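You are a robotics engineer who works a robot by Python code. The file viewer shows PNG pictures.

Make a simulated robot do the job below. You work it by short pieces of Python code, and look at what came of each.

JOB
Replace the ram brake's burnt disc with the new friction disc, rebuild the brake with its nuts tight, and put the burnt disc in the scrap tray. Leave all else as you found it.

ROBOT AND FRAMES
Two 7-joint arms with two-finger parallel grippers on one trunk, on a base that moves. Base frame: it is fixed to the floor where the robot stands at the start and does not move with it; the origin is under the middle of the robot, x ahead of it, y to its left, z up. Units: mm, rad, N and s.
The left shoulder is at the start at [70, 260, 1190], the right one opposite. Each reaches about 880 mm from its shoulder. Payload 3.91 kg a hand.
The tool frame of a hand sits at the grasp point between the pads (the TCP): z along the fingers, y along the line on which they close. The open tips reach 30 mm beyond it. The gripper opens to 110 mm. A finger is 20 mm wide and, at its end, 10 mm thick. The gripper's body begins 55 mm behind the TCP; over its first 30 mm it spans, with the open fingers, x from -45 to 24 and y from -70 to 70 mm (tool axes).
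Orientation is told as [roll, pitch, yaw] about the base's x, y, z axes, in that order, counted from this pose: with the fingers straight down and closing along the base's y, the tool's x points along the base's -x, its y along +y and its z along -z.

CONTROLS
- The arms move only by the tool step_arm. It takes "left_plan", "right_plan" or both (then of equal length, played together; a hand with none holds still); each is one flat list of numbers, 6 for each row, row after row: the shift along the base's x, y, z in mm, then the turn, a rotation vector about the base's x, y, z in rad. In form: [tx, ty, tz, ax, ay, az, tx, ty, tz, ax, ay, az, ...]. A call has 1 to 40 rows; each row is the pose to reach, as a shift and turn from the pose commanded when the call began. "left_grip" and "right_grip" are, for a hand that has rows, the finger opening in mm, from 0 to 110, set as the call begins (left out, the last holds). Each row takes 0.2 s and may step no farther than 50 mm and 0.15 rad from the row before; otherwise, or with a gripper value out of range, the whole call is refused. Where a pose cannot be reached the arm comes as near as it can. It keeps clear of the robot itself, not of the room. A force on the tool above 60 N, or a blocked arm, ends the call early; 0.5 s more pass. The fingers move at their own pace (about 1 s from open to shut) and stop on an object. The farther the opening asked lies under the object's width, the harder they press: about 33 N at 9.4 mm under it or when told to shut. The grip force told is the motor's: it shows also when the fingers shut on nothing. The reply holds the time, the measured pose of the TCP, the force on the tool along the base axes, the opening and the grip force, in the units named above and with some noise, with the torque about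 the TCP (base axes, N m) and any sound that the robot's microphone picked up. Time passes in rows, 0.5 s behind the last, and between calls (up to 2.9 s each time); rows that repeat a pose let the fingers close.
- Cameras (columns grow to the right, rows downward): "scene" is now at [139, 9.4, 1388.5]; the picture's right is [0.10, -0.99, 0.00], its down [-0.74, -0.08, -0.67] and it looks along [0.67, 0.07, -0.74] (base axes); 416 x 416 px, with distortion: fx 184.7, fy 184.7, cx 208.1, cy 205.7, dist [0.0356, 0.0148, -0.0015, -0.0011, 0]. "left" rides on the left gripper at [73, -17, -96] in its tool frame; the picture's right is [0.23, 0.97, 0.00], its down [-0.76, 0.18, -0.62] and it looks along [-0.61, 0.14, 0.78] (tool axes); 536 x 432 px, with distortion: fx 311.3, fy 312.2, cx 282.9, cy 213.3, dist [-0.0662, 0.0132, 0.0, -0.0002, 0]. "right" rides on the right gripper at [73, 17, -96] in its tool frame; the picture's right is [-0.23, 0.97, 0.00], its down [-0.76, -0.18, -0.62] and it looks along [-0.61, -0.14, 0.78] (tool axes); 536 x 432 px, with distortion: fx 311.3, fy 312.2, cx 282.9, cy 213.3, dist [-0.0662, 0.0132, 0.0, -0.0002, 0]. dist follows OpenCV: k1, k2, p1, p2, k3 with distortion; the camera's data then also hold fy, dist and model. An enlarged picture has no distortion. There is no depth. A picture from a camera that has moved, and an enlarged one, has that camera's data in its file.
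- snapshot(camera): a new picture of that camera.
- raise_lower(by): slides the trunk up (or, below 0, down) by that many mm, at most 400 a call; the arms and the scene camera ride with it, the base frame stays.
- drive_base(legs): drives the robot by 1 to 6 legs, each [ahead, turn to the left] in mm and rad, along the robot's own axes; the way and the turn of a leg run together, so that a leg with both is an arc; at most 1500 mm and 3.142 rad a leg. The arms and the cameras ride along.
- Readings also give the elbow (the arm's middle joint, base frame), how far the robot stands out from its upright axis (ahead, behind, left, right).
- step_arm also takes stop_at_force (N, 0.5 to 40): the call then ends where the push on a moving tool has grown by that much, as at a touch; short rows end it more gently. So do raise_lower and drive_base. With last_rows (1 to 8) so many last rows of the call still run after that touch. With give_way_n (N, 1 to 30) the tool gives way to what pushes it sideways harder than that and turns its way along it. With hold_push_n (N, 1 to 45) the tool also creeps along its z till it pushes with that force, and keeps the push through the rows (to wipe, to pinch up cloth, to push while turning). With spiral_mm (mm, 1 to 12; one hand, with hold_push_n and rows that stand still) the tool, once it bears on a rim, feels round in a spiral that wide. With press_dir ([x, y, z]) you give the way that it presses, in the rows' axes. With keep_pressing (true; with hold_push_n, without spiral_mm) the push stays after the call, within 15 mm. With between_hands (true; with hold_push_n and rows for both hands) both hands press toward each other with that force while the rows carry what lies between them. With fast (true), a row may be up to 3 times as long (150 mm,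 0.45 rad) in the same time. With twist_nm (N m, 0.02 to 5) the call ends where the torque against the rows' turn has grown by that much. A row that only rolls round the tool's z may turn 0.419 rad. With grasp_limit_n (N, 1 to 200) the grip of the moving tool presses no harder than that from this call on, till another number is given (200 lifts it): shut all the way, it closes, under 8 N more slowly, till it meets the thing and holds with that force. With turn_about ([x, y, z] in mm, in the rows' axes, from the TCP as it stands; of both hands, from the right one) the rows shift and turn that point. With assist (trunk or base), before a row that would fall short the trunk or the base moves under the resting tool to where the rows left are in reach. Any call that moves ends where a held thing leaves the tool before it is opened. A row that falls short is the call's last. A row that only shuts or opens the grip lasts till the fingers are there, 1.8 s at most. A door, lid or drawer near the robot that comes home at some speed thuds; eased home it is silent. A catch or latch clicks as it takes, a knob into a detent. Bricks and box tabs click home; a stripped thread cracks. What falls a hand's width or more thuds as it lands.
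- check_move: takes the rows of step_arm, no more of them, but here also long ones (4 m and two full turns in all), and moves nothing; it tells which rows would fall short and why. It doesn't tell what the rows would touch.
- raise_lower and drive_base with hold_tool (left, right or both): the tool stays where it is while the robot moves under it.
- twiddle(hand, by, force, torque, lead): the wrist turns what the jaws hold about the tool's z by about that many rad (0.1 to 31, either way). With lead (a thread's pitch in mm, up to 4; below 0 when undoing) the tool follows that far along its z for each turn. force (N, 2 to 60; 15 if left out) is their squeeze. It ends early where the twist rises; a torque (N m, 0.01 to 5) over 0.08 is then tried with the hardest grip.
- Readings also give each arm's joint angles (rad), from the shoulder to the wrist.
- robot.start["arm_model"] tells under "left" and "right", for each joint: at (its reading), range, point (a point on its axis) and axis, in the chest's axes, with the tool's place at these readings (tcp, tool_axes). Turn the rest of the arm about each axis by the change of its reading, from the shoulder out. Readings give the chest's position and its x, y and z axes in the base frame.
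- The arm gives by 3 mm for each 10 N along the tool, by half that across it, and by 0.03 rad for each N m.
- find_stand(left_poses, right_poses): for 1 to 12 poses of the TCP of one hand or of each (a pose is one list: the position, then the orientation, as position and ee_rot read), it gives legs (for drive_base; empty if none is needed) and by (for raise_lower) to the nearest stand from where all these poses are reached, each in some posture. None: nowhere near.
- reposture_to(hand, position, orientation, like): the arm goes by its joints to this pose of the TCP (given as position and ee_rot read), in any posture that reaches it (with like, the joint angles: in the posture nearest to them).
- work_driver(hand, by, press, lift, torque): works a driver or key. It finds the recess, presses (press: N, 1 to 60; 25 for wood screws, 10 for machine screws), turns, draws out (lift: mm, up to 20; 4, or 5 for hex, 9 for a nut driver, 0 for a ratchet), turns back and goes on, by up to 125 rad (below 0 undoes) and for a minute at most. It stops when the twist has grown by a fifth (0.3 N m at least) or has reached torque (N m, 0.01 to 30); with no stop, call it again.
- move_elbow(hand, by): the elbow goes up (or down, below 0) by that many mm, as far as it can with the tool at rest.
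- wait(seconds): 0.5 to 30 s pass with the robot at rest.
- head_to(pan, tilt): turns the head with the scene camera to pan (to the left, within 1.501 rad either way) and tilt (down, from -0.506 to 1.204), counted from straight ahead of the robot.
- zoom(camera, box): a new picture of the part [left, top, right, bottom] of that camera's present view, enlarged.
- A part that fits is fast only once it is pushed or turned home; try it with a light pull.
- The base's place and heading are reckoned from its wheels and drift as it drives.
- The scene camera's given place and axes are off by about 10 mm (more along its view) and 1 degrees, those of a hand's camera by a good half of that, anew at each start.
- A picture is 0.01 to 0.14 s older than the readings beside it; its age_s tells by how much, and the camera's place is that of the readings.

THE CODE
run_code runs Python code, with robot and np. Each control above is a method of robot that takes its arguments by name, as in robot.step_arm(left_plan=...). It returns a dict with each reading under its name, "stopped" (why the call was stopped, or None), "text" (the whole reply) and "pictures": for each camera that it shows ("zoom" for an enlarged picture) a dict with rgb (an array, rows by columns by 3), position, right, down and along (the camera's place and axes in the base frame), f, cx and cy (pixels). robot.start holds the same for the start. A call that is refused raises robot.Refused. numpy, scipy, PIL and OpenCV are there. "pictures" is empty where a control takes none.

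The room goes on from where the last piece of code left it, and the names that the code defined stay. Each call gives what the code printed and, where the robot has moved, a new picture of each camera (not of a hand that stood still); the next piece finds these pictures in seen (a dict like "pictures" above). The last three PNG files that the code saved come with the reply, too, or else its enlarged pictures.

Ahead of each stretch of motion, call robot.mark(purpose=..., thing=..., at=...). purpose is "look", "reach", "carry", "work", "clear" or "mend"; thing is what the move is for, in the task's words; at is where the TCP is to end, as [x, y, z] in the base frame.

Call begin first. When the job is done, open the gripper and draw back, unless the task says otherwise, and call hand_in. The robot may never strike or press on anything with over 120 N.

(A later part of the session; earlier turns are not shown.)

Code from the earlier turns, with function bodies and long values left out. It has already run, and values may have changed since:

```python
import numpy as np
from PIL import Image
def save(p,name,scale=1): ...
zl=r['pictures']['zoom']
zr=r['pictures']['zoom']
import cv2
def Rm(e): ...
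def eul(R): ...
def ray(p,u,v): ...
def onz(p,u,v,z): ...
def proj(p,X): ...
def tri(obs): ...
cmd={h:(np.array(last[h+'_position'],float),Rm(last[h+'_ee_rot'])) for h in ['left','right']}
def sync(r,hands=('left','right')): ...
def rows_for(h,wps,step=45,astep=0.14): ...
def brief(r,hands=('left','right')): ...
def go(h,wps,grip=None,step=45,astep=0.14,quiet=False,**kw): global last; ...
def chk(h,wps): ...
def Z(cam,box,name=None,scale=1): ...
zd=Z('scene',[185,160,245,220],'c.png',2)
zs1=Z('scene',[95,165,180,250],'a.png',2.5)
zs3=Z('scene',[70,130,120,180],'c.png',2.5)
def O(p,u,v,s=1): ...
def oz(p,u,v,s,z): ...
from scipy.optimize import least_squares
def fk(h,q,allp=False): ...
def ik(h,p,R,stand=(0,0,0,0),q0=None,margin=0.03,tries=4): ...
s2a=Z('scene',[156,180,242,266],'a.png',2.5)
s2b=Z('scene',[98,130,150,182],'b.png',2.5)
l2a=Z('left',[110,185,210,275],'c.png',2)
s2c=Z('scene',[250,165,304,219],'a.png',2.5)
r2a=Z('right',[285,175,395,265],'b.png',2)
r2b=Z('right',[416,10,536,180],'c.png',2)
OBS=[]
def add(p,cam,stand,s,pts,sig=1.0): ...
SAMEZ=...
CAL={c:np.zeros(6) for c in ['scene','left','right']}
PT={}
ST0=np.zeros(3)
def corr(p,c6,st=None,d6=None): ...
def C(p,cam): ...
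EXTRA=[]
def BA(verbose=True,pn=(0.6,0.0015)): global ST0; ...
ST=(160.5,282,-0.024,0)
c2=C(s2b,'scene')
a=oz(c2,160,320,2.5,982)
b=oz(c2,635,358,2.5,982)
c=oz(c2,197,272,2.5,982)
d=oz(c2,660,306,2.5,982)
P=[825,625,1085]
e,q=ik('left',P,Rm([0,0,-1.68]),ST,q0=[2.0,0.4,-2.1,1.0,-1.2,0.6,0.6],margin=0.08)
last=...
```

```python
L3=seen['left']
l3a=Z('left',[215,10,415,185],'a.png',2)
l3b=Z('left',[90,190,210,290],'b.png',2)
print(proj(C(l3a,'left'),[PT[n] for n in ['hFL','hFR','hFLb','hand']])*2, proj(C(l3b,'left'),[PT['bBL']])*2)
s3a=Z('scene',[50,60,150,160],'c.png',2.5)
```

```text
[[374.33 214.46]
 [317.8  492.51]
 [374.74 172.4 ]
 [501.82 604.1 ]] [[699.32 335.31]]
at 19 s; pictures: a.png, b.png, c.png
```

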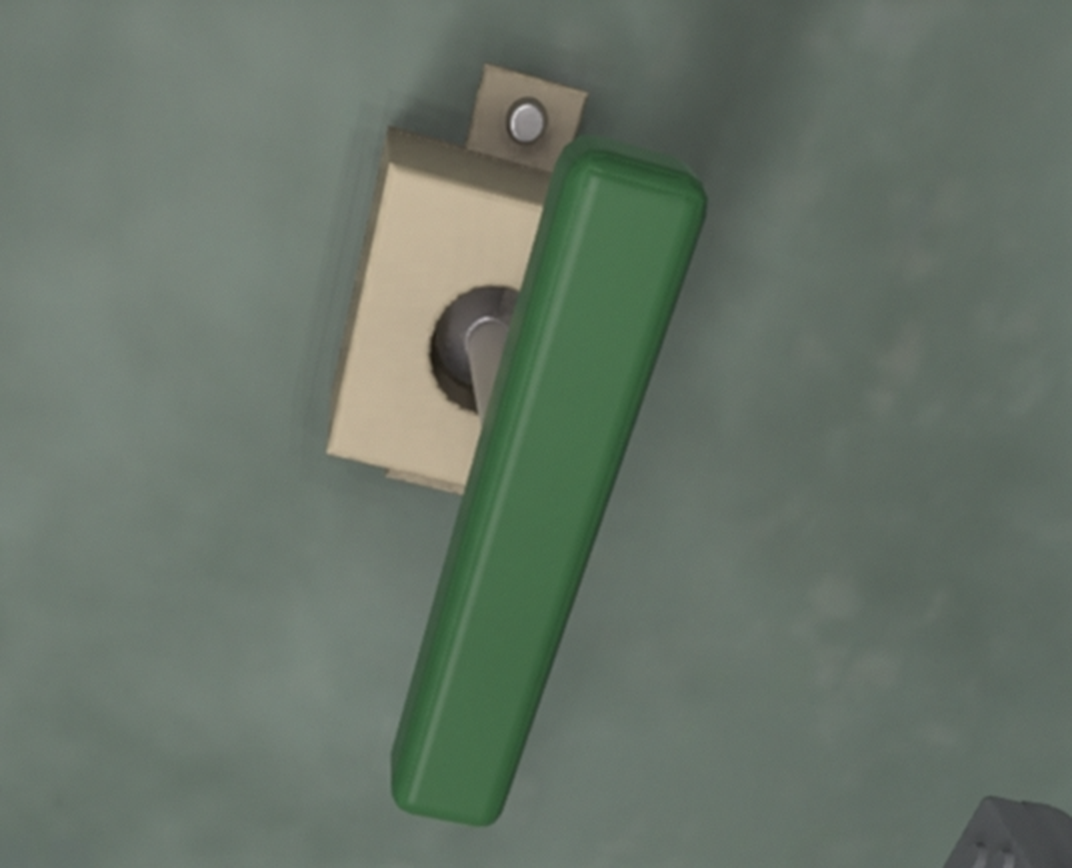

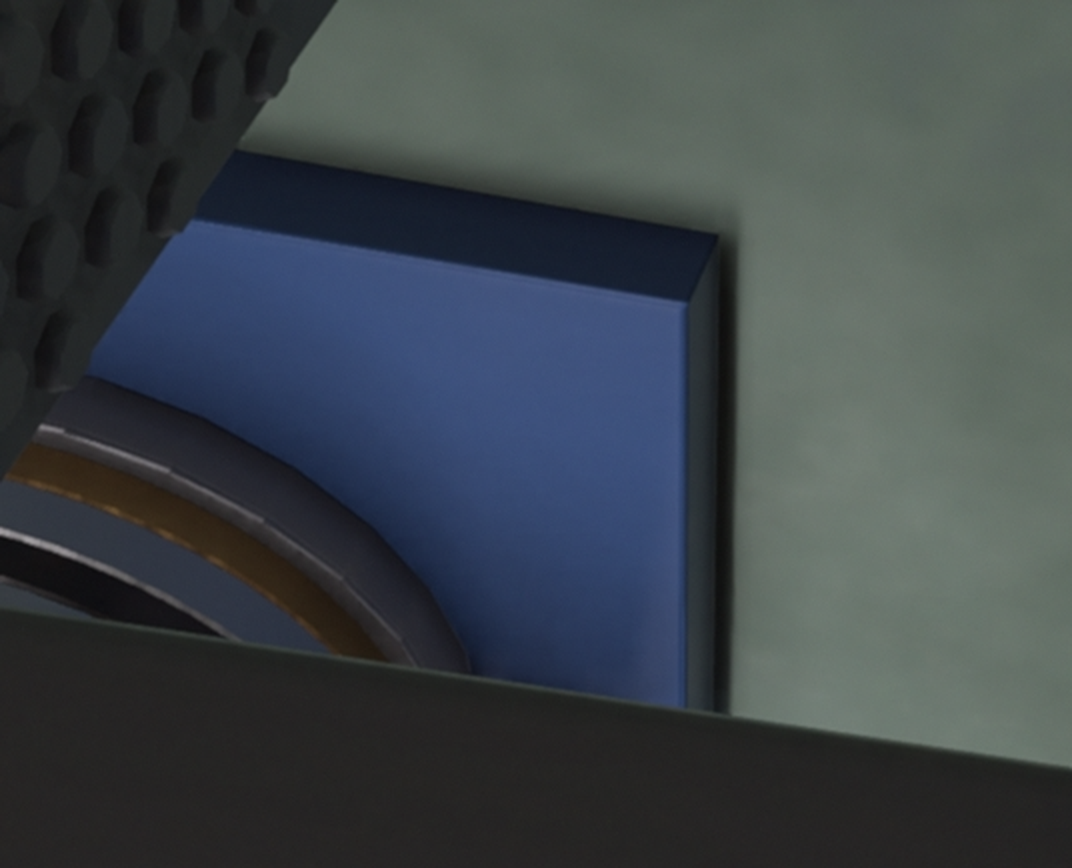

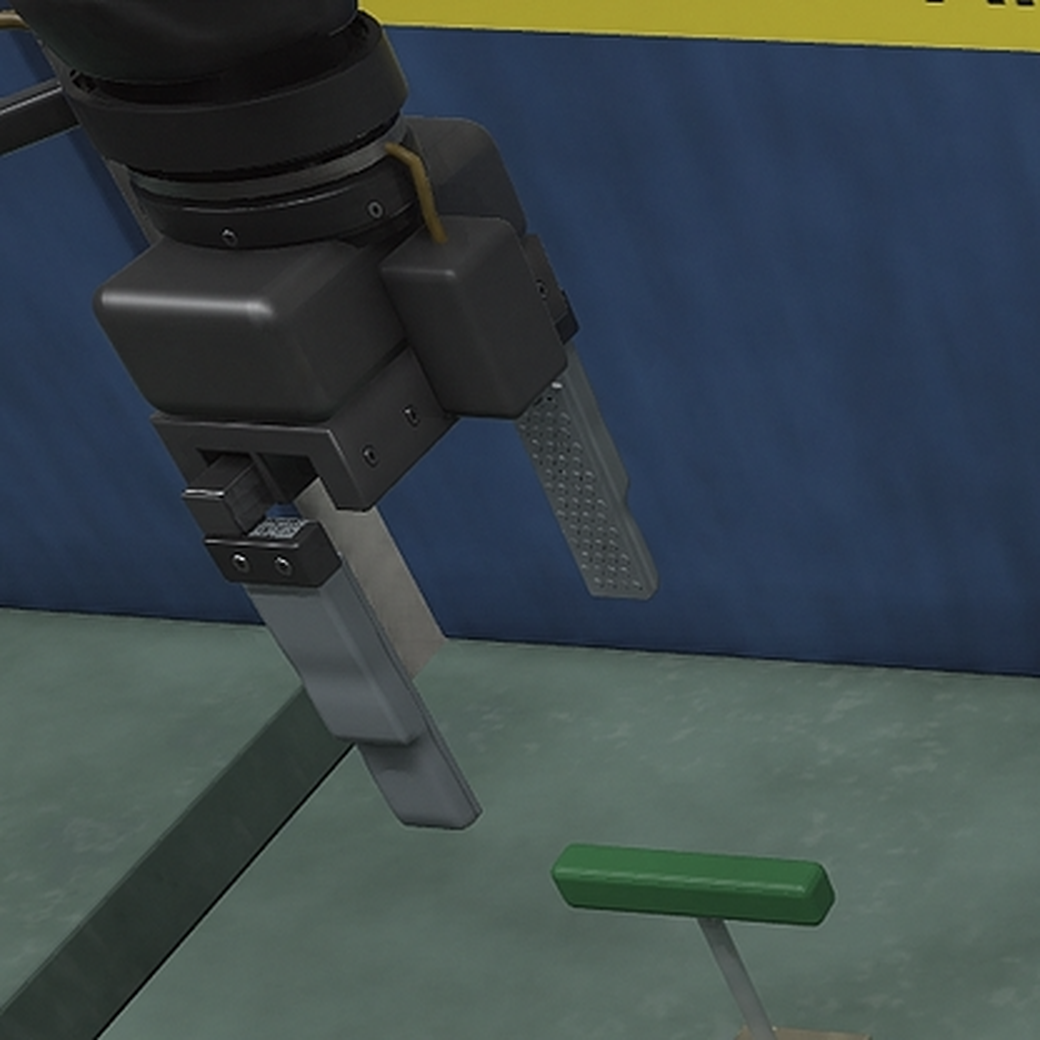

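```python
lf1=Z('left',[90,90,202,180],'t1.png'); lf2=Z('left',[360,150,472,240],'t2.png')
rf1=Z('right',[80,160,192,250],'t3.png'); rf2=Z('right',[350,105,462,195],'t4.png')
def mosaic(ps,name,cols=2,scale=1,gamma=1):
    ims=[np.asarray(p['rgb']) if isinstance(p,dict) else p for p in ps]; H=max(i.shape[0] for i in ims); W=max(i.shape[1] for i in ims)
    rows=(len(ims)+cols-1)//cols; M=np.zeros((rows*H,cols*W,3),np.uint8)
    for k,i in enumerate(ims): M[(k//cols)*H:(k//cols)*H+i.shape[0],(k%cols)*W:(k%cols)*W+i.shape[1]]=i
    M=(255*(M/255.)**gamma).astype(np.uint8)
    save({'rgb':M},name,scale); return H,W
import os
for f in ['t1.png','t2.png','t3.png','t4.png']: os.remove(f)
print(mosaic([lf1,lf2,rf1,rf2],'a.png',gamma=0.7))
```

```text
(434, 536)
at 19 s; pictures: a.png
```

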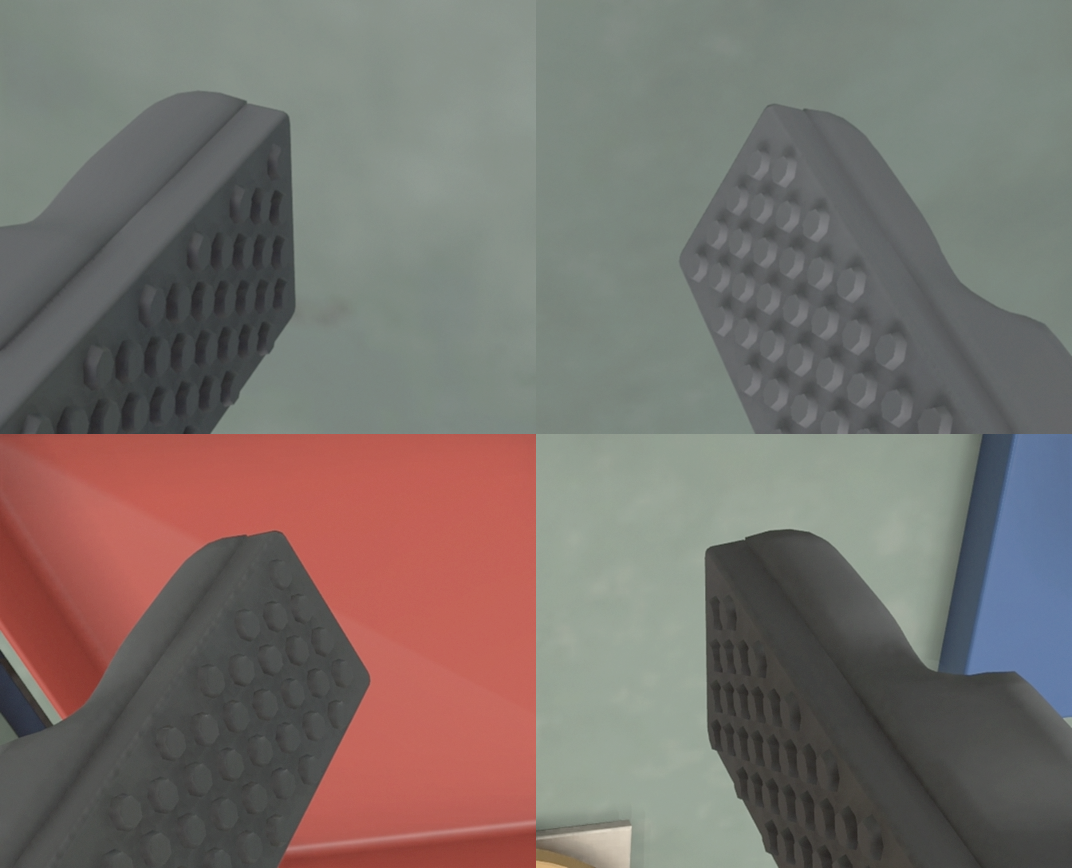

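```python
MOUNT={'left':dict(position=np.array([73,-17,-96.]),right=np.array([.2263,.9741,0]),down=np.array([-.762,.177,-.623]),along=np.array([-.6068,.141,.7822])),
       'right':dict(position=np.array([73,17,-96.]),right=np.array([-.2263,.9741,0]),down=np.array([-.762,-.177,-.623]),along=np.array([-.6068,-.141,.7822]))}
def intool(p,cam):
    q=dict(p); q.update(MOUNT[cam]); return q
FT=[('left',lf1,1,-1,290,111),('left',lf1,-1,-1,296,313),('left',lf2,1,1,236,102),('left',lf2,-1,1,142,261),
    ('right',rf1,1,-1,279,95),('right',rf1,-1,-1,372,246),('right',rf2,1,1,169,114),('right',rf2,-1,1,172,308)]
TIP=np.array([10,55.3,30.])
def BA(verbose=True,pn=(0.6,0.0015)):
    global ST0,TIP
    names=sorted({o[3] for o in OBS}); pics=[]
    for o in OBS:
        if not any(o[0] is p[0] for p in pics): pics.append((o[0],o[1],o[2]))
    for n in names:
        if n not in PT:
            ob=[(C(o[0],o[1]),o[4],o[5]) for o in OBS if o[3]==n]
            PT[n]=tri(ob)[0] if len(ob)>1 else onz(*ob[0],900)
    grp=[[o for o in OBS if o[0] is p[0]] for p in pics]
    cams=['scene','left','right']; N=len(names); idx={n:i for i,n in enumerate(names)}
    x0=np.r_[np.concatenate([CAL[c] for c in cams]),ST0,TIP,np.concatenate([PT[n] for n in names]),np.zeros(6*len(pics))]
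    sc=np.r_[np.tile([1,1,1,.002,.002,.002],3),[1,1,.002,1,1,1],np.ones(3*N),np.tile([1,1,1,.002,.002,.002],len(pics))]
    def res(x,parts=False):
        P=x[24:24+3*N].reshape(-1,3); D=x[24+3*N:].reshape(-1,6); out=[]
        for k,(p,cam,stn) in enumerate(pics):
            q=corr(p,x[6*cams.index(cam):6*cams.index(cam)+6],x[18:21] if stn==0 else None,D[k])
            g=grp[k]; uv=proj(q,P[[idx[o[3]] for o in g]])
            out.append(((uv-np.array([[o[4],o[5]] for o in g]))/np.array([[o[6]] for o in g])).ravel())
        out.append(np.concatenate([(proj(corr(intool(p,cam),x[6*cams.index(cam):6*cams.index(cam)+6]),x[21:24]*[sx,sy,1])[0]-[u,v])/2.5 for cam,p,sx,sy,u,v in FT]))
        if parts: return out
        out.append((x[21:24]-[10,55.3,30])/[.7,.4,.4])
        out.append(x[0:6]/[7,7,14,.014,.014,.014]); out.append(x[6:12]/[4,4,6,.008,.008,.008]); out.append(x[12:18]/[4,4,6,.008,.008,.008])
        out.append(x[18:21]/[10,10,.02]); out.append((D/([pn[0]]*3+[pn[1]]*3)).ravel())
        for g in SAMEZ:
            z=np.array([P[idx[n],2] for n in g if n in idx]); out.append((z-z.mean())/0.3)
        for f in EXTRA: out.append(np.atleast_1d(f({n:P[i] for n,i in idx.items()})))
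        return np.concatenate(out)
    s=least_squares(res,x0,x_scale=sc,loss='soft_l1',f_scale=2,max_nfev=40)
    x=s.x
    for i,c in enumerate(cams): CAL[c]=x[6*i:6*i+6].copy()
    ST0=x[18:21].copy(); TIP=x[21:24].copy()
    for n,i in idx.items(): PT[n]=x[24+3*i:27+3*i].copy()
    cov=np.linalg.pinv(s.jac.T@s.jac); sd=np.sqrt(np.diag(cov))
    if verbose:
        print('cost',round(s.cost,1),'st0',ST0[:2],ST0[2]*1000,'tip',TIP)
        for i,c in enumerate(cams): print(c,CAL[c][:3],CAL[c][3:]*1000,'sd',sd[6*i:6*i+3],sd[6*i+3:6*i+6]*1000)
        print('rms',[round(float(np.sqrt(np.mean(o**2))),1) for o in res(x,True)])
        for n,i in idx.items():
            if verbose is True or n in verbose: print(n,PT[n],sd[24+3*i:27+3*i])
add(l3a,'left',1,2,dict(hFL=(390,163),hFR=(327,454),hFLb=(390,127)),1.5)
add(l3b,'left',1,2,dict(bBL=(686,303),bBLb=(719,234)),1.5)
SAMEZ[1].append('bBLb'); EXTRA.append(lambda P:(P['bBLb']-P['bBL'])[:2]/0.3)
BA()
c3=C(l3a,'left')
for z in (978,980,982,984): print(z,[oz(c3,u,v,2,z) for u,v in [(584,165),(702,195),(500,822),(402,806)]])
```

```text
cost 17.2 st0 [ 9.41 -0.03] 0.9281687980859288 tip [ 9.83 55.54 29.96]
scene [  0.96  -3.62 -12.26] [ 6.83 -4.74 10.2 ] sd [2.09 2.16 1.73] [3.48 2.5  2.34]
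left [-0.01  1.79 11.87] [-2.64  3.75 -8.33] sd [0.53 0.5  1.03] [3.21 3.19 1.96]
right [ 8.92 -2.05  6.46] [-0.79  8.78 -5.9 ] sd [0.74 0.62 1.06] [3.92 4.42 2.13]
rms [0.5, 0.4, 0.4, 0.1, 0.2, 0.3, 0.4, 0.2, 0.3, 0.2, 0.1, 0.3, 0.4, 0.4]
bBL [697.55 408.15 865.29] [1.02 1.01 1.75]
bBLb [697.62 408.2  849.09] [1.04 1.03 1.81]
bBR [675.5  199.73 865.21] [1.47 1.35 1.77]
bFL [489.54 430.75 865.15] [0.97 1.09 1.77]
bFLb [489.86 430.6  849.16] [1.   1.07 1.82]
bFR [467.74 221.14 865.15] [1.04 1.35 1.75]
bFRb [467.46 221.25 849.24] [1.06 1.35 1.8 ]
gB [808.87  39.3  873.96] [3.14 1.78 3.2 ]
gF [683.89  52.53 874.01] [2.31 1.63 3.17]
gL [753.18 108.61 873.95] [2.7  1.56 3.18]
gR [739.93 -16.76 873.98] [2.72 1.95 3.2 ]
hBL [873.72 641.49 887.39] [1.26 0.93 1.79]
hBR [868.91 591.88 887.35] [1.14 0.89 1.78]
hFL [824.65 646.62 887.38] [0.89 0.78 1.76]
hFLb [824.8  646.65 849.1 ] [0.95 0.83 1.82]
hFR [819.54 596.9  887.38] [0.89 0.79 1.75]
hFRb [819.34 597.36 849.19] [1.05 0.86 1.81]
hand [845.81 617.57 979.06] [3.56 2.61 2.9 ]
nA [550.97 387.71 986.78] [1.11 1.   1.55]
nB [536.08 249.92 986.68] [1.09 1.24 1.56]
nC [662.32 305.91 986.69] [1.34 1.19 1.58]
sFL [697.65 106.58 849.46] [2.39 1.57 3.3 ]
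sFR [686.18  -3.1  849.46] [2.39 1.89 3.31]
xBL [762.71  53.25 882.76] [2.83 1.68 3.16]
xBR [760.74  35.06 882.87] [2.83 1.74 3.17]
xL [748.03  63.89 882.83] [2.72 1.63 3.16]
xR [743.71  28.13 882.83] [2.72 1.75 3.16]
978 [array([844.74, 663.5 , 978.  ]), array([859.17, 662.21, 978.  ]), array([850.99, 574.37, 978.  ]), array([835.63, 575.27, 978.  ])]
980 [array([844.45, 663.79, 980.  ]), array([858.74, 662.51, 980.  ]), array([850.64, 575.57, 980.  ]), array([835.44, 576.46, 980.  ])]
982 [array([844.17, 664.07, 982.  ]), array([858.31, 662.81, 982.  ]), array([850.3 , 576.77, 982.  ]), array([835.25, 577.65, 982.  ])]
984 [array([843.88, 664.36, 984.  ]), array([857.88, 663.11, 984.  ]), array([849.95, 577.97, 984.  ]), array([835.06, 578.84, 984.  ])]
at 19 s; pictures: none, as the robot has not moved
```

```python
DRV=np.array([847.2,619.3,973]); DY=-1.671
robot.mark(purpose='reach',thing='nut driver',at=DRV.tolist())
cmd['left']=(np.array([825,625,1085.]),Rm([0,0,-1.68])); sync(last,['left'])
r=go('left',[([847.2,619.3,1025],[0,0,DY],35),(DRV,None,26)],grip=40)
l4=Z('left',[150,60,400,260],'a.png',2)
s4=Z('scene',[85,110,155,180],'b.png',2.5)
```

```text
t=20.7 stopped=None
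 left pos [847.2, 618.3, 973.4] rot [0.0, -0.007, -1.67] F [0.7, 0.3, 0.1] T [0.01, -0.02, 0.04] w 40.3 ff 0.0 
  left joints allow a turn about the tool's z of: [3.665, -2.793]
at 21 s; pictures: scene, left, a.png, b.png
```

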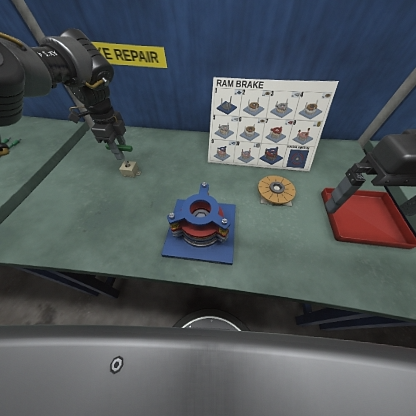

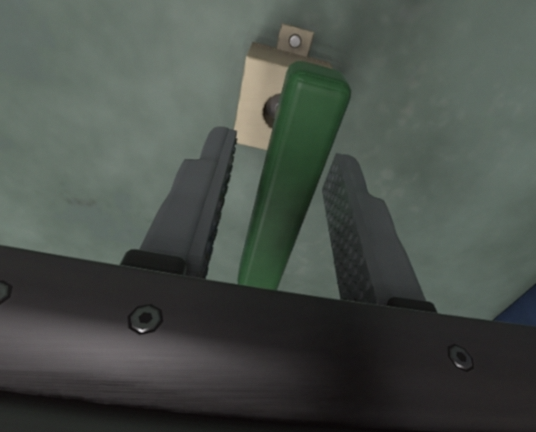

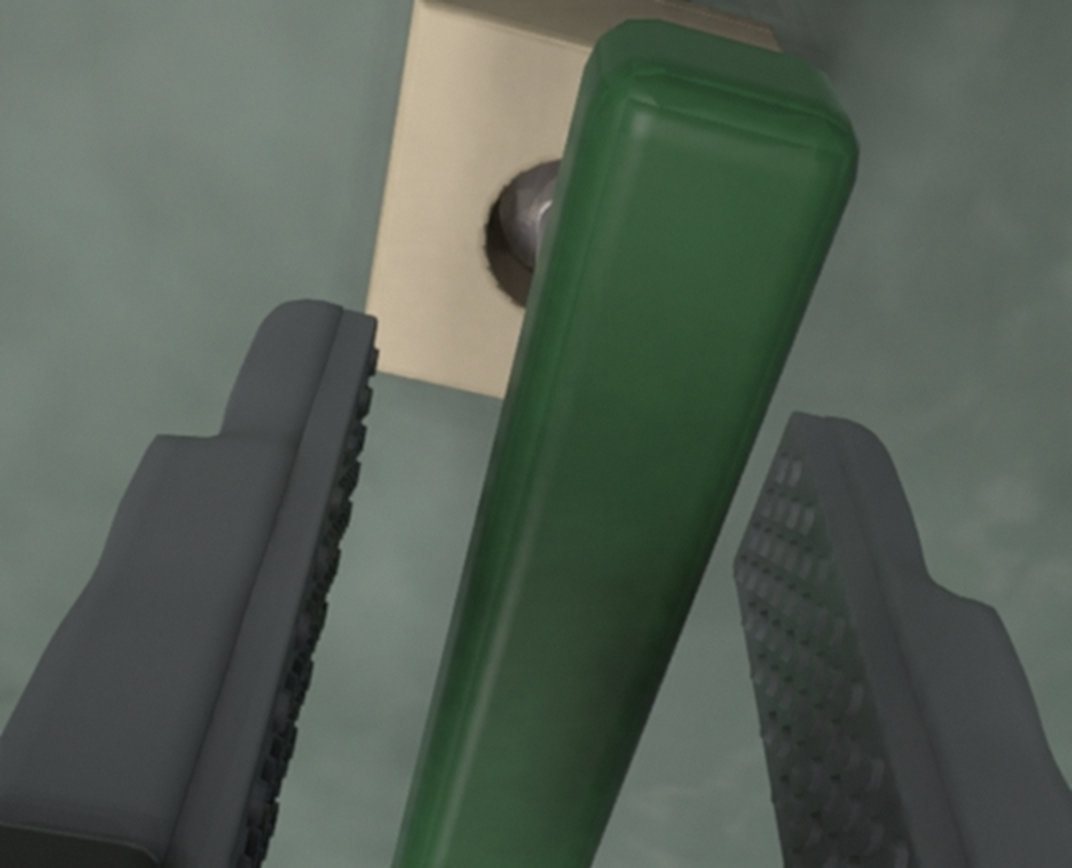

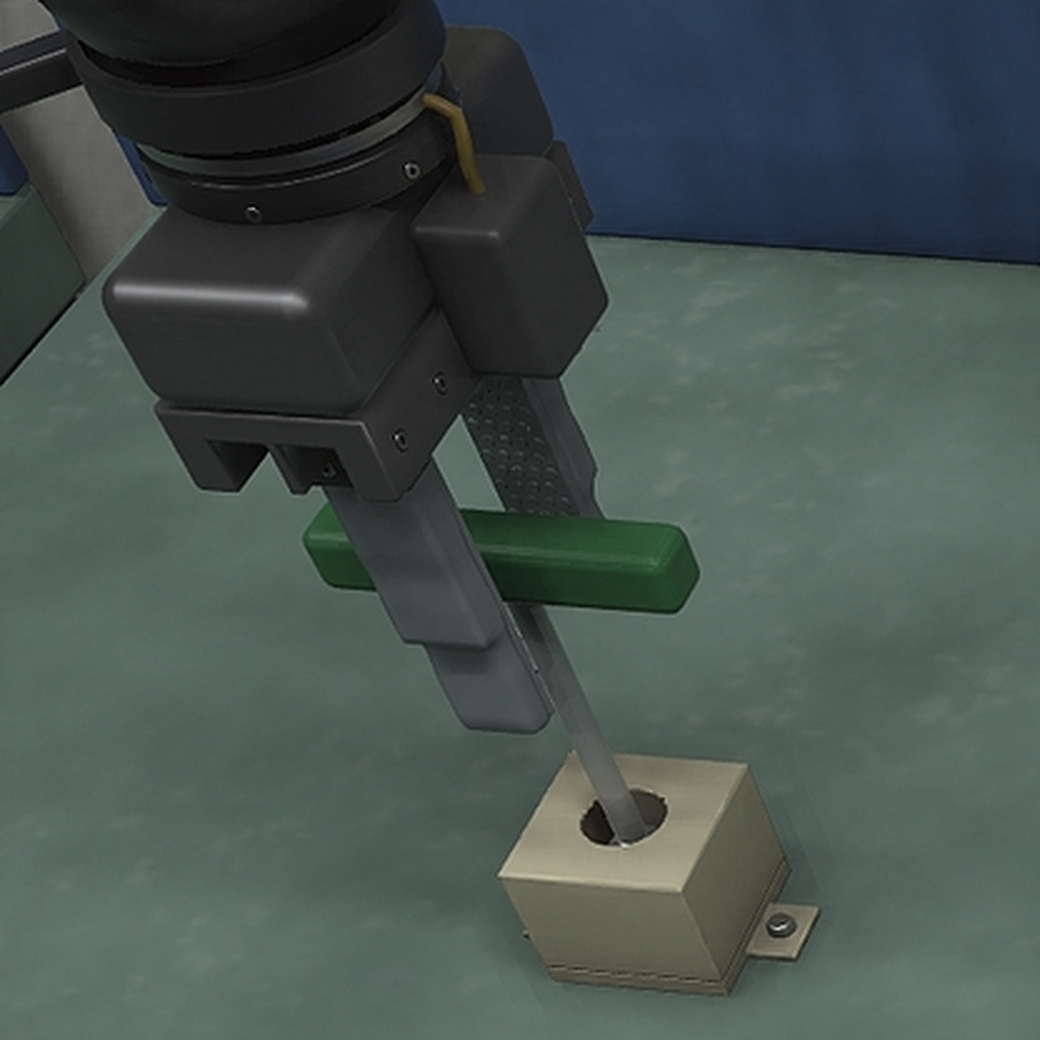

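```python
L4=seen['left']
c4=C(l4,'left')
print(proj(c4,[PT['hFL'],PT['hBL']])*2)
for z in (976,978,980): print(z,[oz(c4,u,v,2,z) for u,v in [(625,100),(850,148),(400,866),(592,866)]])
print('holder',oz(c4,417,3,2,887.4))
r=robot.snapshot(camera='left'); print(r.keys())
```

```text
[[429.17 -11.28]
 [814.46  92.19]]
976 [array([843.55, 661.41, 976.  ]), array([858.14, 660.52, 976.  ]), array([833.6, 589.3, 976. ]), array([851.84, 591.91, 976.  ])]
978 [array([843.41, 661.95, 978.  ]), array([857.65, 661.08, 978.  ]), array([833.69, 591.55, 978.  ]), array([851.5, 594.1, 978. ])]
980 [array([843.26, 662.49, 980.  ]), array([857.15, 661.65, 980.  ]), array([833.78, 593.8 , 980.  ]), array([851.15, 596.28, 980.  ])]
holder [823.23 644.89 887.4 ]
dict_keys(['stopped', 'text', 'taken', 'pictures'])
at 21 s; pictures: none, as the robot has not moved
```

```python
add(l4,'left',1,2,dict(hFL=(417,3)),3)
DRV=np.array([846.2,618.8,973])
r=go('left',[(DRV,None)],grip=0)
robot.mark(purpose='carry',thing='nut driver',at=[846,619,1035])
r=go('left',[(DRV+[0,0,15],None,8),(DRV+[0,0,62],None,20)])
s5=Z('scene',[80,100,155,175],'a.png',2.5)
l5=Z('left',[200,20,380,165],'b.png',2)
```

```text
t=21.4 stopped=None
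 left pos [846.8, 618.5, 972.4] rot [0.0, -0.007, -1.67] F [-0.9, -0.2, 0.3] T [-0.03, 0.05, -0.01] w 17.7 ff 32.8 
  left joints allow a turn about the tool's z of: [3.665, -2.793]
t=22.9 stopped=None
 left pos [846.9, 618.3, 1035.4] rot [0.0, -0.007, -1.67] F [0.0, -0.9, -1.5] T [0.0, 0.03, -0.02] w 17.6 ff 32.6 
  left joints allow a turn about the tool's z of: [3.491, -2.793]
at 23 s; pictures: scene, left, a.png, b.png
```

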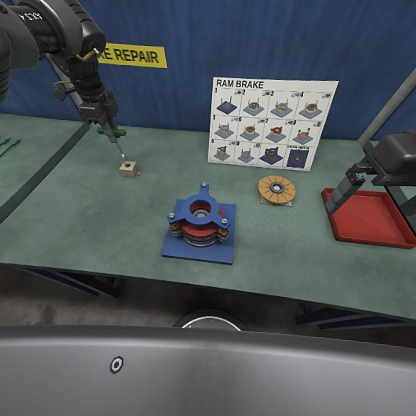

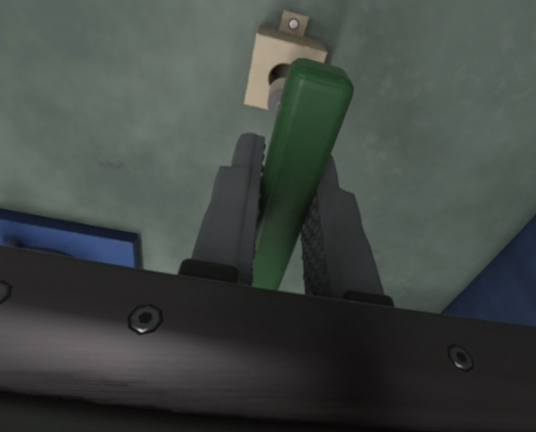

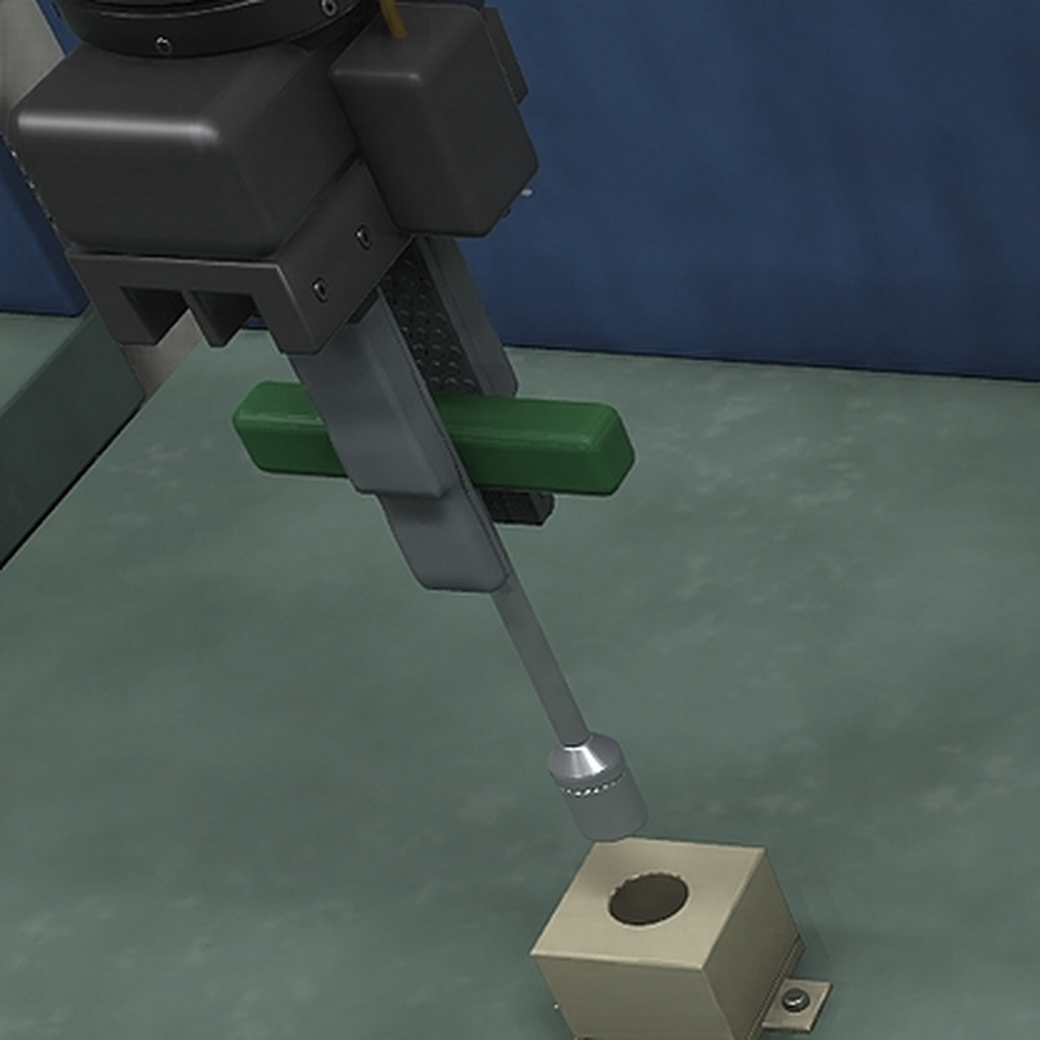

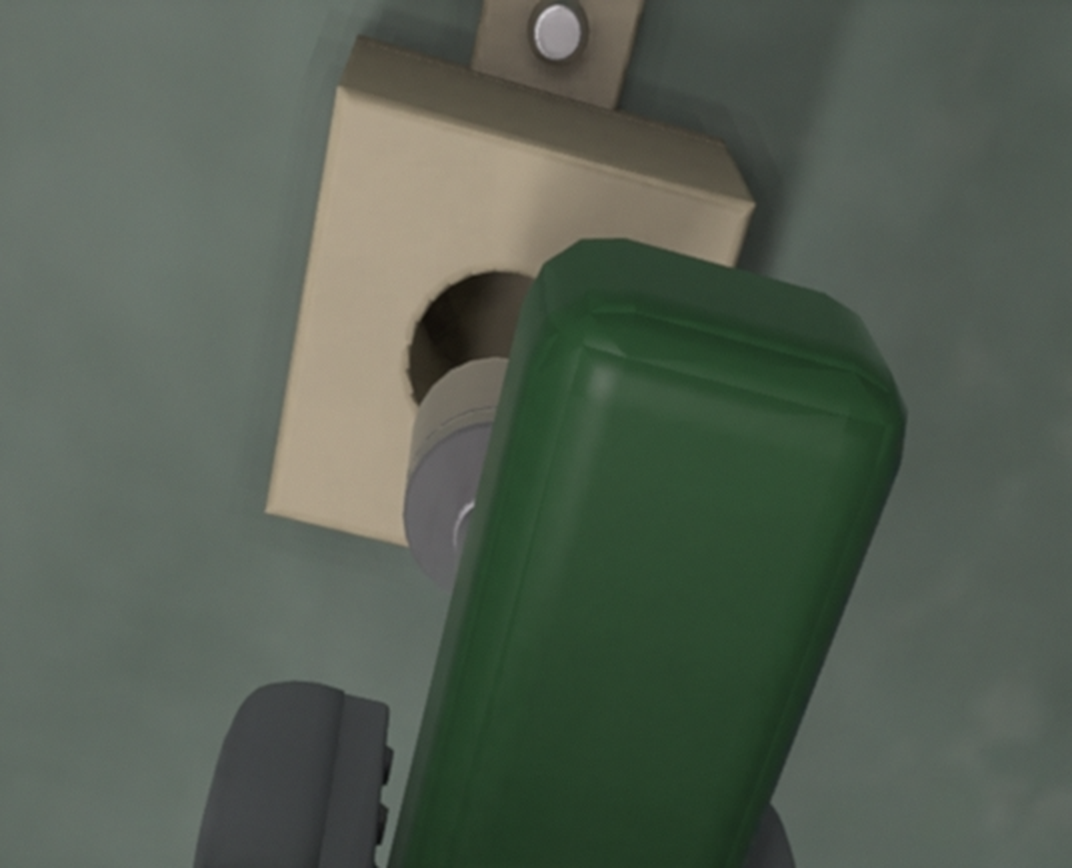

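```python
add(l5,'left',1,2,dict(hFL=(339,87),hFR=(266,513),hBL=(755,205),hFLb=(360,37)),1.5)
add(s5,'scene',1,2.5,dict(hFL=(531,953),hFR=(703,968),hBR=(765,849)),1.5)
pose5=(np.array(last['left_position']),Rm(last['left_ee_rot']))
nA=PT['nA']
robot.mark(purpose='carry',thing='nut driver to the front left nut',at=[551,388,1135])
r=go('left',[([760,552,1105],[0,0,-1.95]),([650,466,1140],[0,0,-2.3]),([nA[0],nA[1],1135],[0,0,-2.6])])
pose6=(np.array(last['left_position']),Rm(last['left_ee_rot']))
s6=Z('scene',[135,165,205,235],'a.png',2.5)
l6=Z('left',[200,20,380,165],'b.png',2)
```

```text
t=25.3 stopped=None
 left pos [551.1, 385.2, 1136.0] rot [-0.003, -0.001, -2.598] F [0.7, -0.9, -1.2] T [0.0, 0.02, 0.0] w 17.6 ff 33.3 
  left joints allow a turn about the tool's z of: [3.84, -2.094]
at 25 s; pictures: scene, left, a.png, b.png
```

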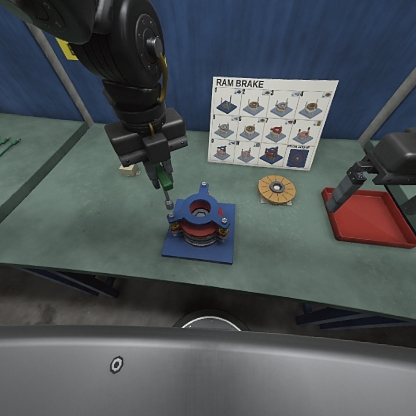

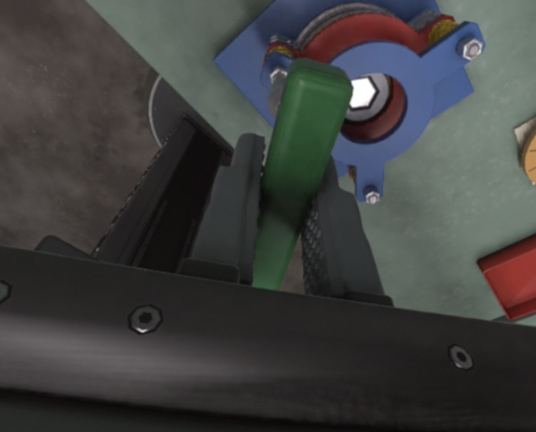

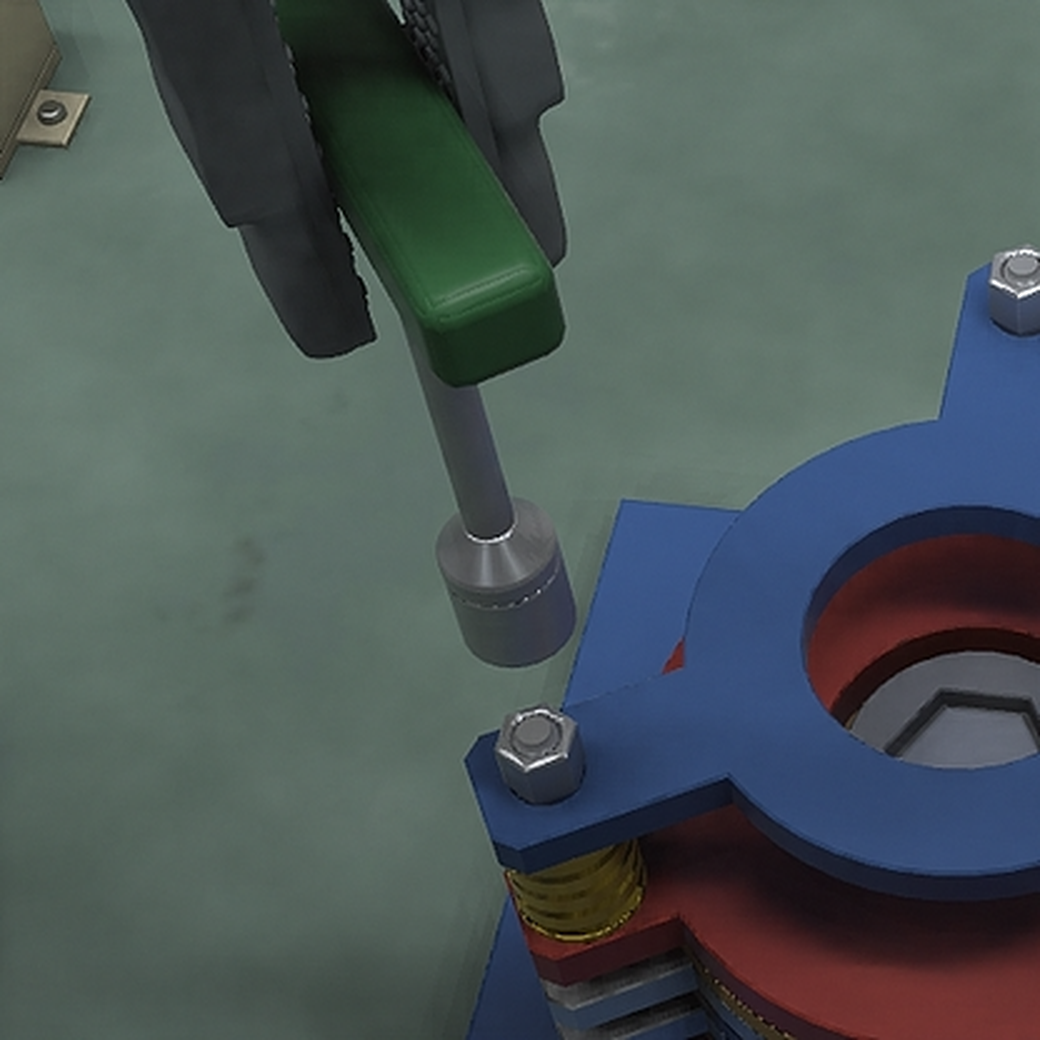

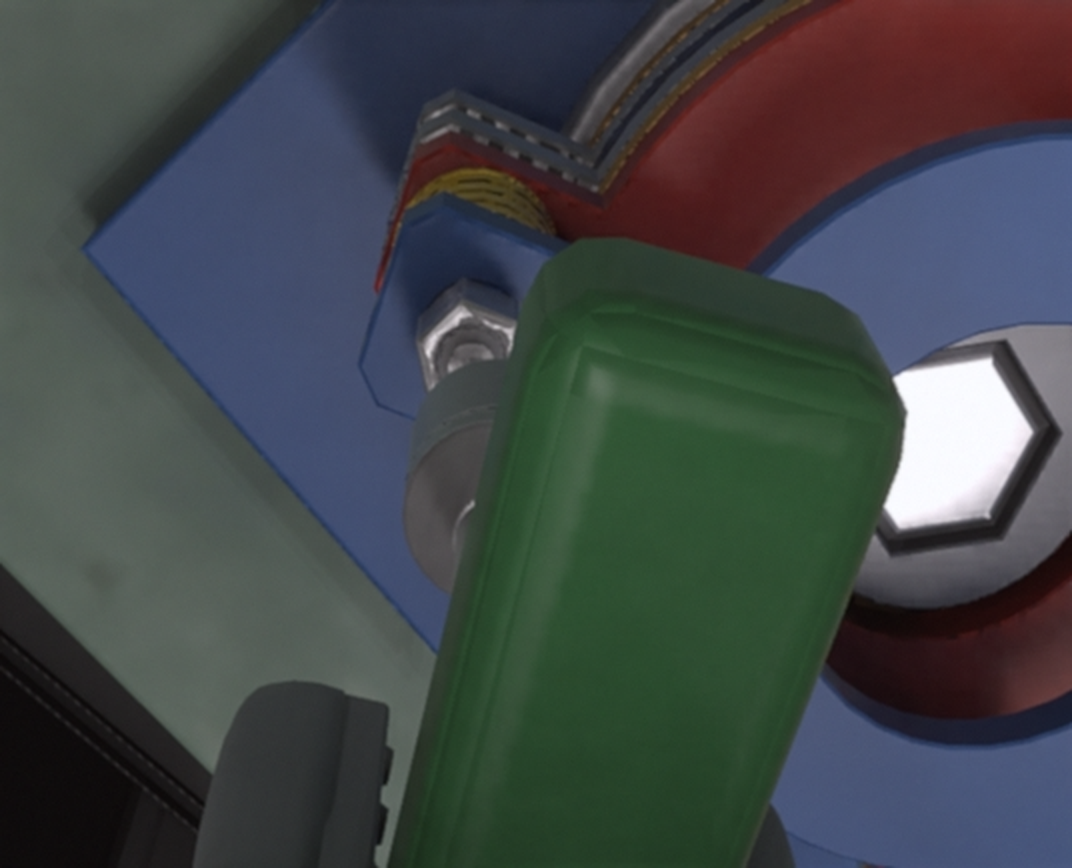

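```python
l6b=Z('left',[420,10,520,100]); l6c=Z('left',[325,155,425,235]); l6d=Z('left',[320,50,420,130]); s6b=Z('scene',[195,180,250,235])
print(mosaic([l6b,l6c,l6d,s6b],'a.png'))
print(l6['position'],l6b['position'],seen['left']['position'])
```

```text
(434, 536)
[ 605.   437.4 1231.8] [ 605.   437.4 1231.8] [ 605.   437.4 1231.8]
at 25 s; pictures: a.png
```

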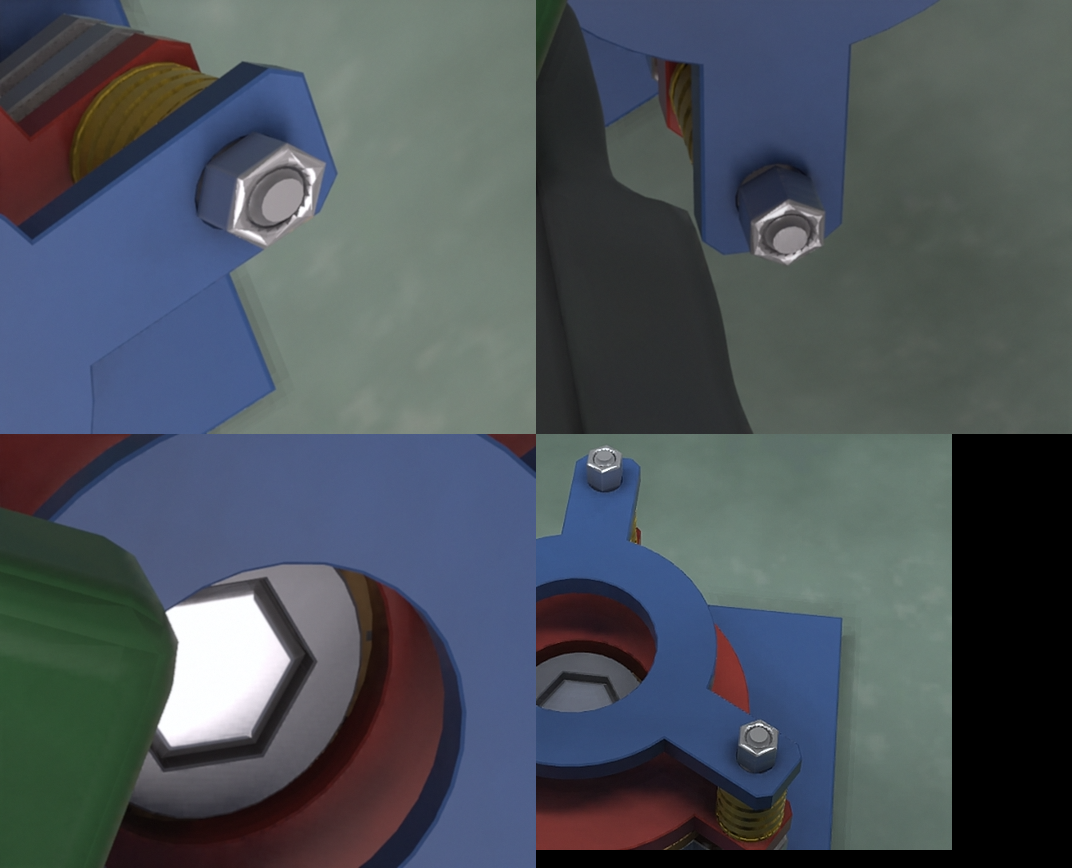

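```python
add(l6b,'left',1,1,dict(nC=(282,198),bBR=(275,389)),1.5); add(l6c,'left',1,1,dict(nB=(254,239)),1.5)
add(l6,'left',1,2,dict(bFL=(84,249),nA=(468,365)),1.5)
add(s6,'scene',1,2.5,dict(nA=(535,731),nC=(1022,266),bBL=(622,500)))
add(s6b,'scene',1,1,dict(nC=(67,23),nB=(223,301),bBR=(306,184)))
add(l6d,'left',1,1,dict(kBL=(268,143),kBR=(317,226)),2); add(s2a,'scene',1,2.5,dict(kBL=(517,382),kBR=(595,389)))
BA(['nA','nB','nC','bFL','bFR','bBL','bBR','bFLb','kBL','kBR','hFL','xBL','xBR','gF','gB','gL','gR'])
def overlay(p,cam,curves,name,scale=2,col=(255,0,0),raw=False):
    im=np.array(Image.fromarray(np.asarray(p['rgb']).astype(np.uint8)).resize((int(p['rgb'].shape[1]*scale),int(p['rgb'].shape[0]*scale)),Image.LANCZOS))
    q=p if raw else C(p,cam)
    for cv in curves:
        uv=(proj(q,cv)+.5)*scale-.5
        if len(uv)==1: cv2.drawMarker(im,tuple(int(round(x)) for x in uv[0]),col,cv2.MARKER_CROSS,10,1)
        else: cv2.polylines(im,[np.round(uv*16).astype(np.int32)],False,col,1,cv2.LINE_AA,4)
    if name: Image.fromarray(im).save(name)
    return im
def circ(c,r,R=np.eye(3),n=48,a0=0):
    t=np.linspace(0,2*np.pi,n+1)+a0; return np.array(c,float)+(np.stack([r*np.cos(t),r*np.sin(t),0*t],1))@R.T
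def toolpose(p,cam):
    A=np.stack([p['right'],p['down'],p['along']],1); m=MOUNT[cam]; B=np.stack([m['right'],m['down'],m['along']],1)
    R=A@B.T; U,_,Vt=np.linalg.svd(R); R=U@Vt; return np.array(p['position'])-R@m['position'],R
tp6=toolpose(l6,'left'); tp5=toolpose(l5,'left'); print(tp6[0],eul(tp6[1]),tp5[0])
def sock(tp,o=(0,0,119),r=9.5): return [circ(tp[0]+tp[1]@np.array([o[0],o[1],o[2]-dz]),r,tp[1]) for dz in (0,19)]
a=overlay(s6,'scene',sock(tp6)+[[PT['nA']]],None,2.5)[450:850,350:750]
b=overlay(s5,'scene',sock(tp5),None,2.5)[600:1000,400:800]
c=overlay(l6,'left',sock(tp6)+[[PT['nA']]],None,2)[250:650,300:700]
mosaic([a,b,c],'a.png',cols=2,scale=1.4)
```

```text
cost 25.9 st0 [9.56 0.49] 0.9671396448588324 tip [ 9.86 55.62 29.96]
scene [  0.16  -3.02 -12.06] [ 8.3  -4.72 10.74] sd [1.45 1.68 1.45] [2.65 2.07 2.  ]
left [ 0.08  1.57 11.63] [-4.51  3.21 -8.54] sd [0.38 0.42 0.89] [2.47 2.27 1.59]
right [ 8.43 -1.97  6.13] [-0.65 11.89 -5.  ] sd [0.65 0.56 0.94] [3.47 3.82 2.04]
rms [0.5, 0.4, 0.5, 0.1, 0.2, 0.3, 0.4, 0.2, 0.3, 0.2, 0.3, 0.3, 0.5, 0.9, 0.3, 0.1, 0.4, 0.1, 0.7, 0.2, 0.5, 0.3, 0.4]
bBL [697.5  408.82 866.42] [0.83 0.72 1.45]
bBR [675.07 200.89 866.32] [1.02 0.95 1.47]
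bFL [489.76 431.26 866.25] [0.65 0.69 1.48]
bFLb [489.88 431.25 850.56] [0.76 0.73 1.47]
bFR [467.82 222.32 866.26] [0.81 0.95 1.45]
gB [808.08  40.6  875.19] [3.01 1.54 3.06]
gF [683.28  53.78 875.21] [2.21 1.36 3.04]
gL [752.52 109.77 875.18] [2.6  1.3  3.05]
gR [739.17 -15.34 875.2 ] [2.6  1.7  3.06]
hFL [823.87 646.69 888.75] [0.53 0.56 1.39]
kBL [599.62 322.65 931.22] [0.89 0.78 1.98]
kBR [597.78 304.17 930.1 ] [0.91 0.84 1.98]
nA [550.44 388.6  987.94] [0.55 0.6  1.16]
nB [535.71 250.79 987.82] [0.61 0.77 1.16]
nC [662.13 307.15 987.79] [0.68 0.68 1.17]
xBL [761.98  54.5  883.97] [2.72 1.43 3.03]
xBR [759.99  36.35 884.07] [2.72 1.49 3.03]
[ 551.13  385.25 1135.82] [-0.  -0.  -2.6] [ 845.47  618.55 1034.19]
at 25 s; pictures: a.png
```

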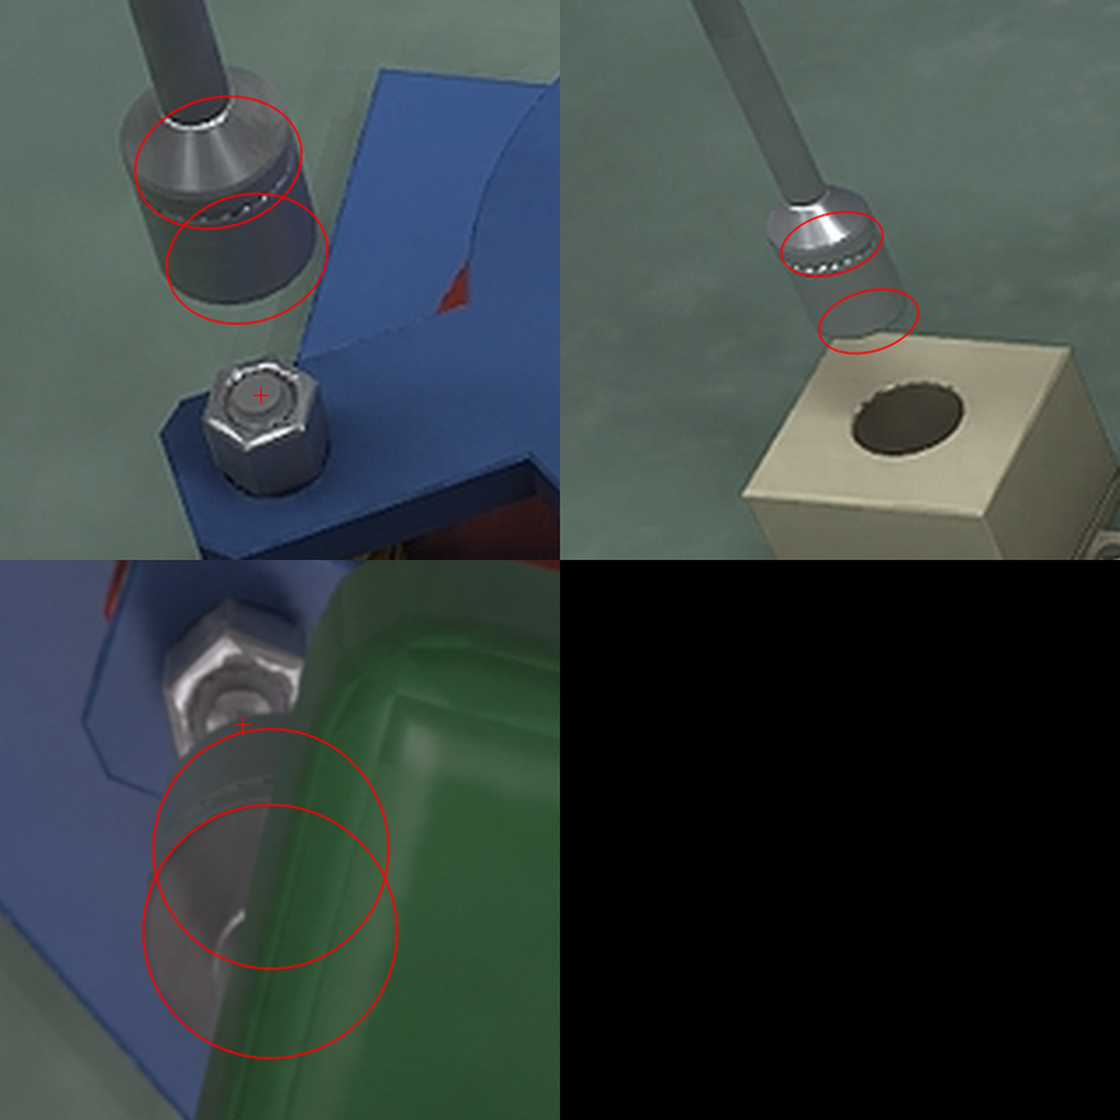

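```python
o=(1.7,0,117)
a=overlay(s6,'scene',sock(tp6,o,9.9)+[[PT['nA']]],None,2.5)[450:850,350:750]
b=overlay(s5,'scene',sock(tp5,o,9.9),None,2.5)[600:1000,400:800]
c=overlay(l6,'left',sock(tp6,o,9.9)+[[PT['nA']]],None,2)[250:650,300:700]
mosaic([a,b,c],'a.png',cols=3,scale=1.2)
```

```text
at 25 s; pictures: a.png
```

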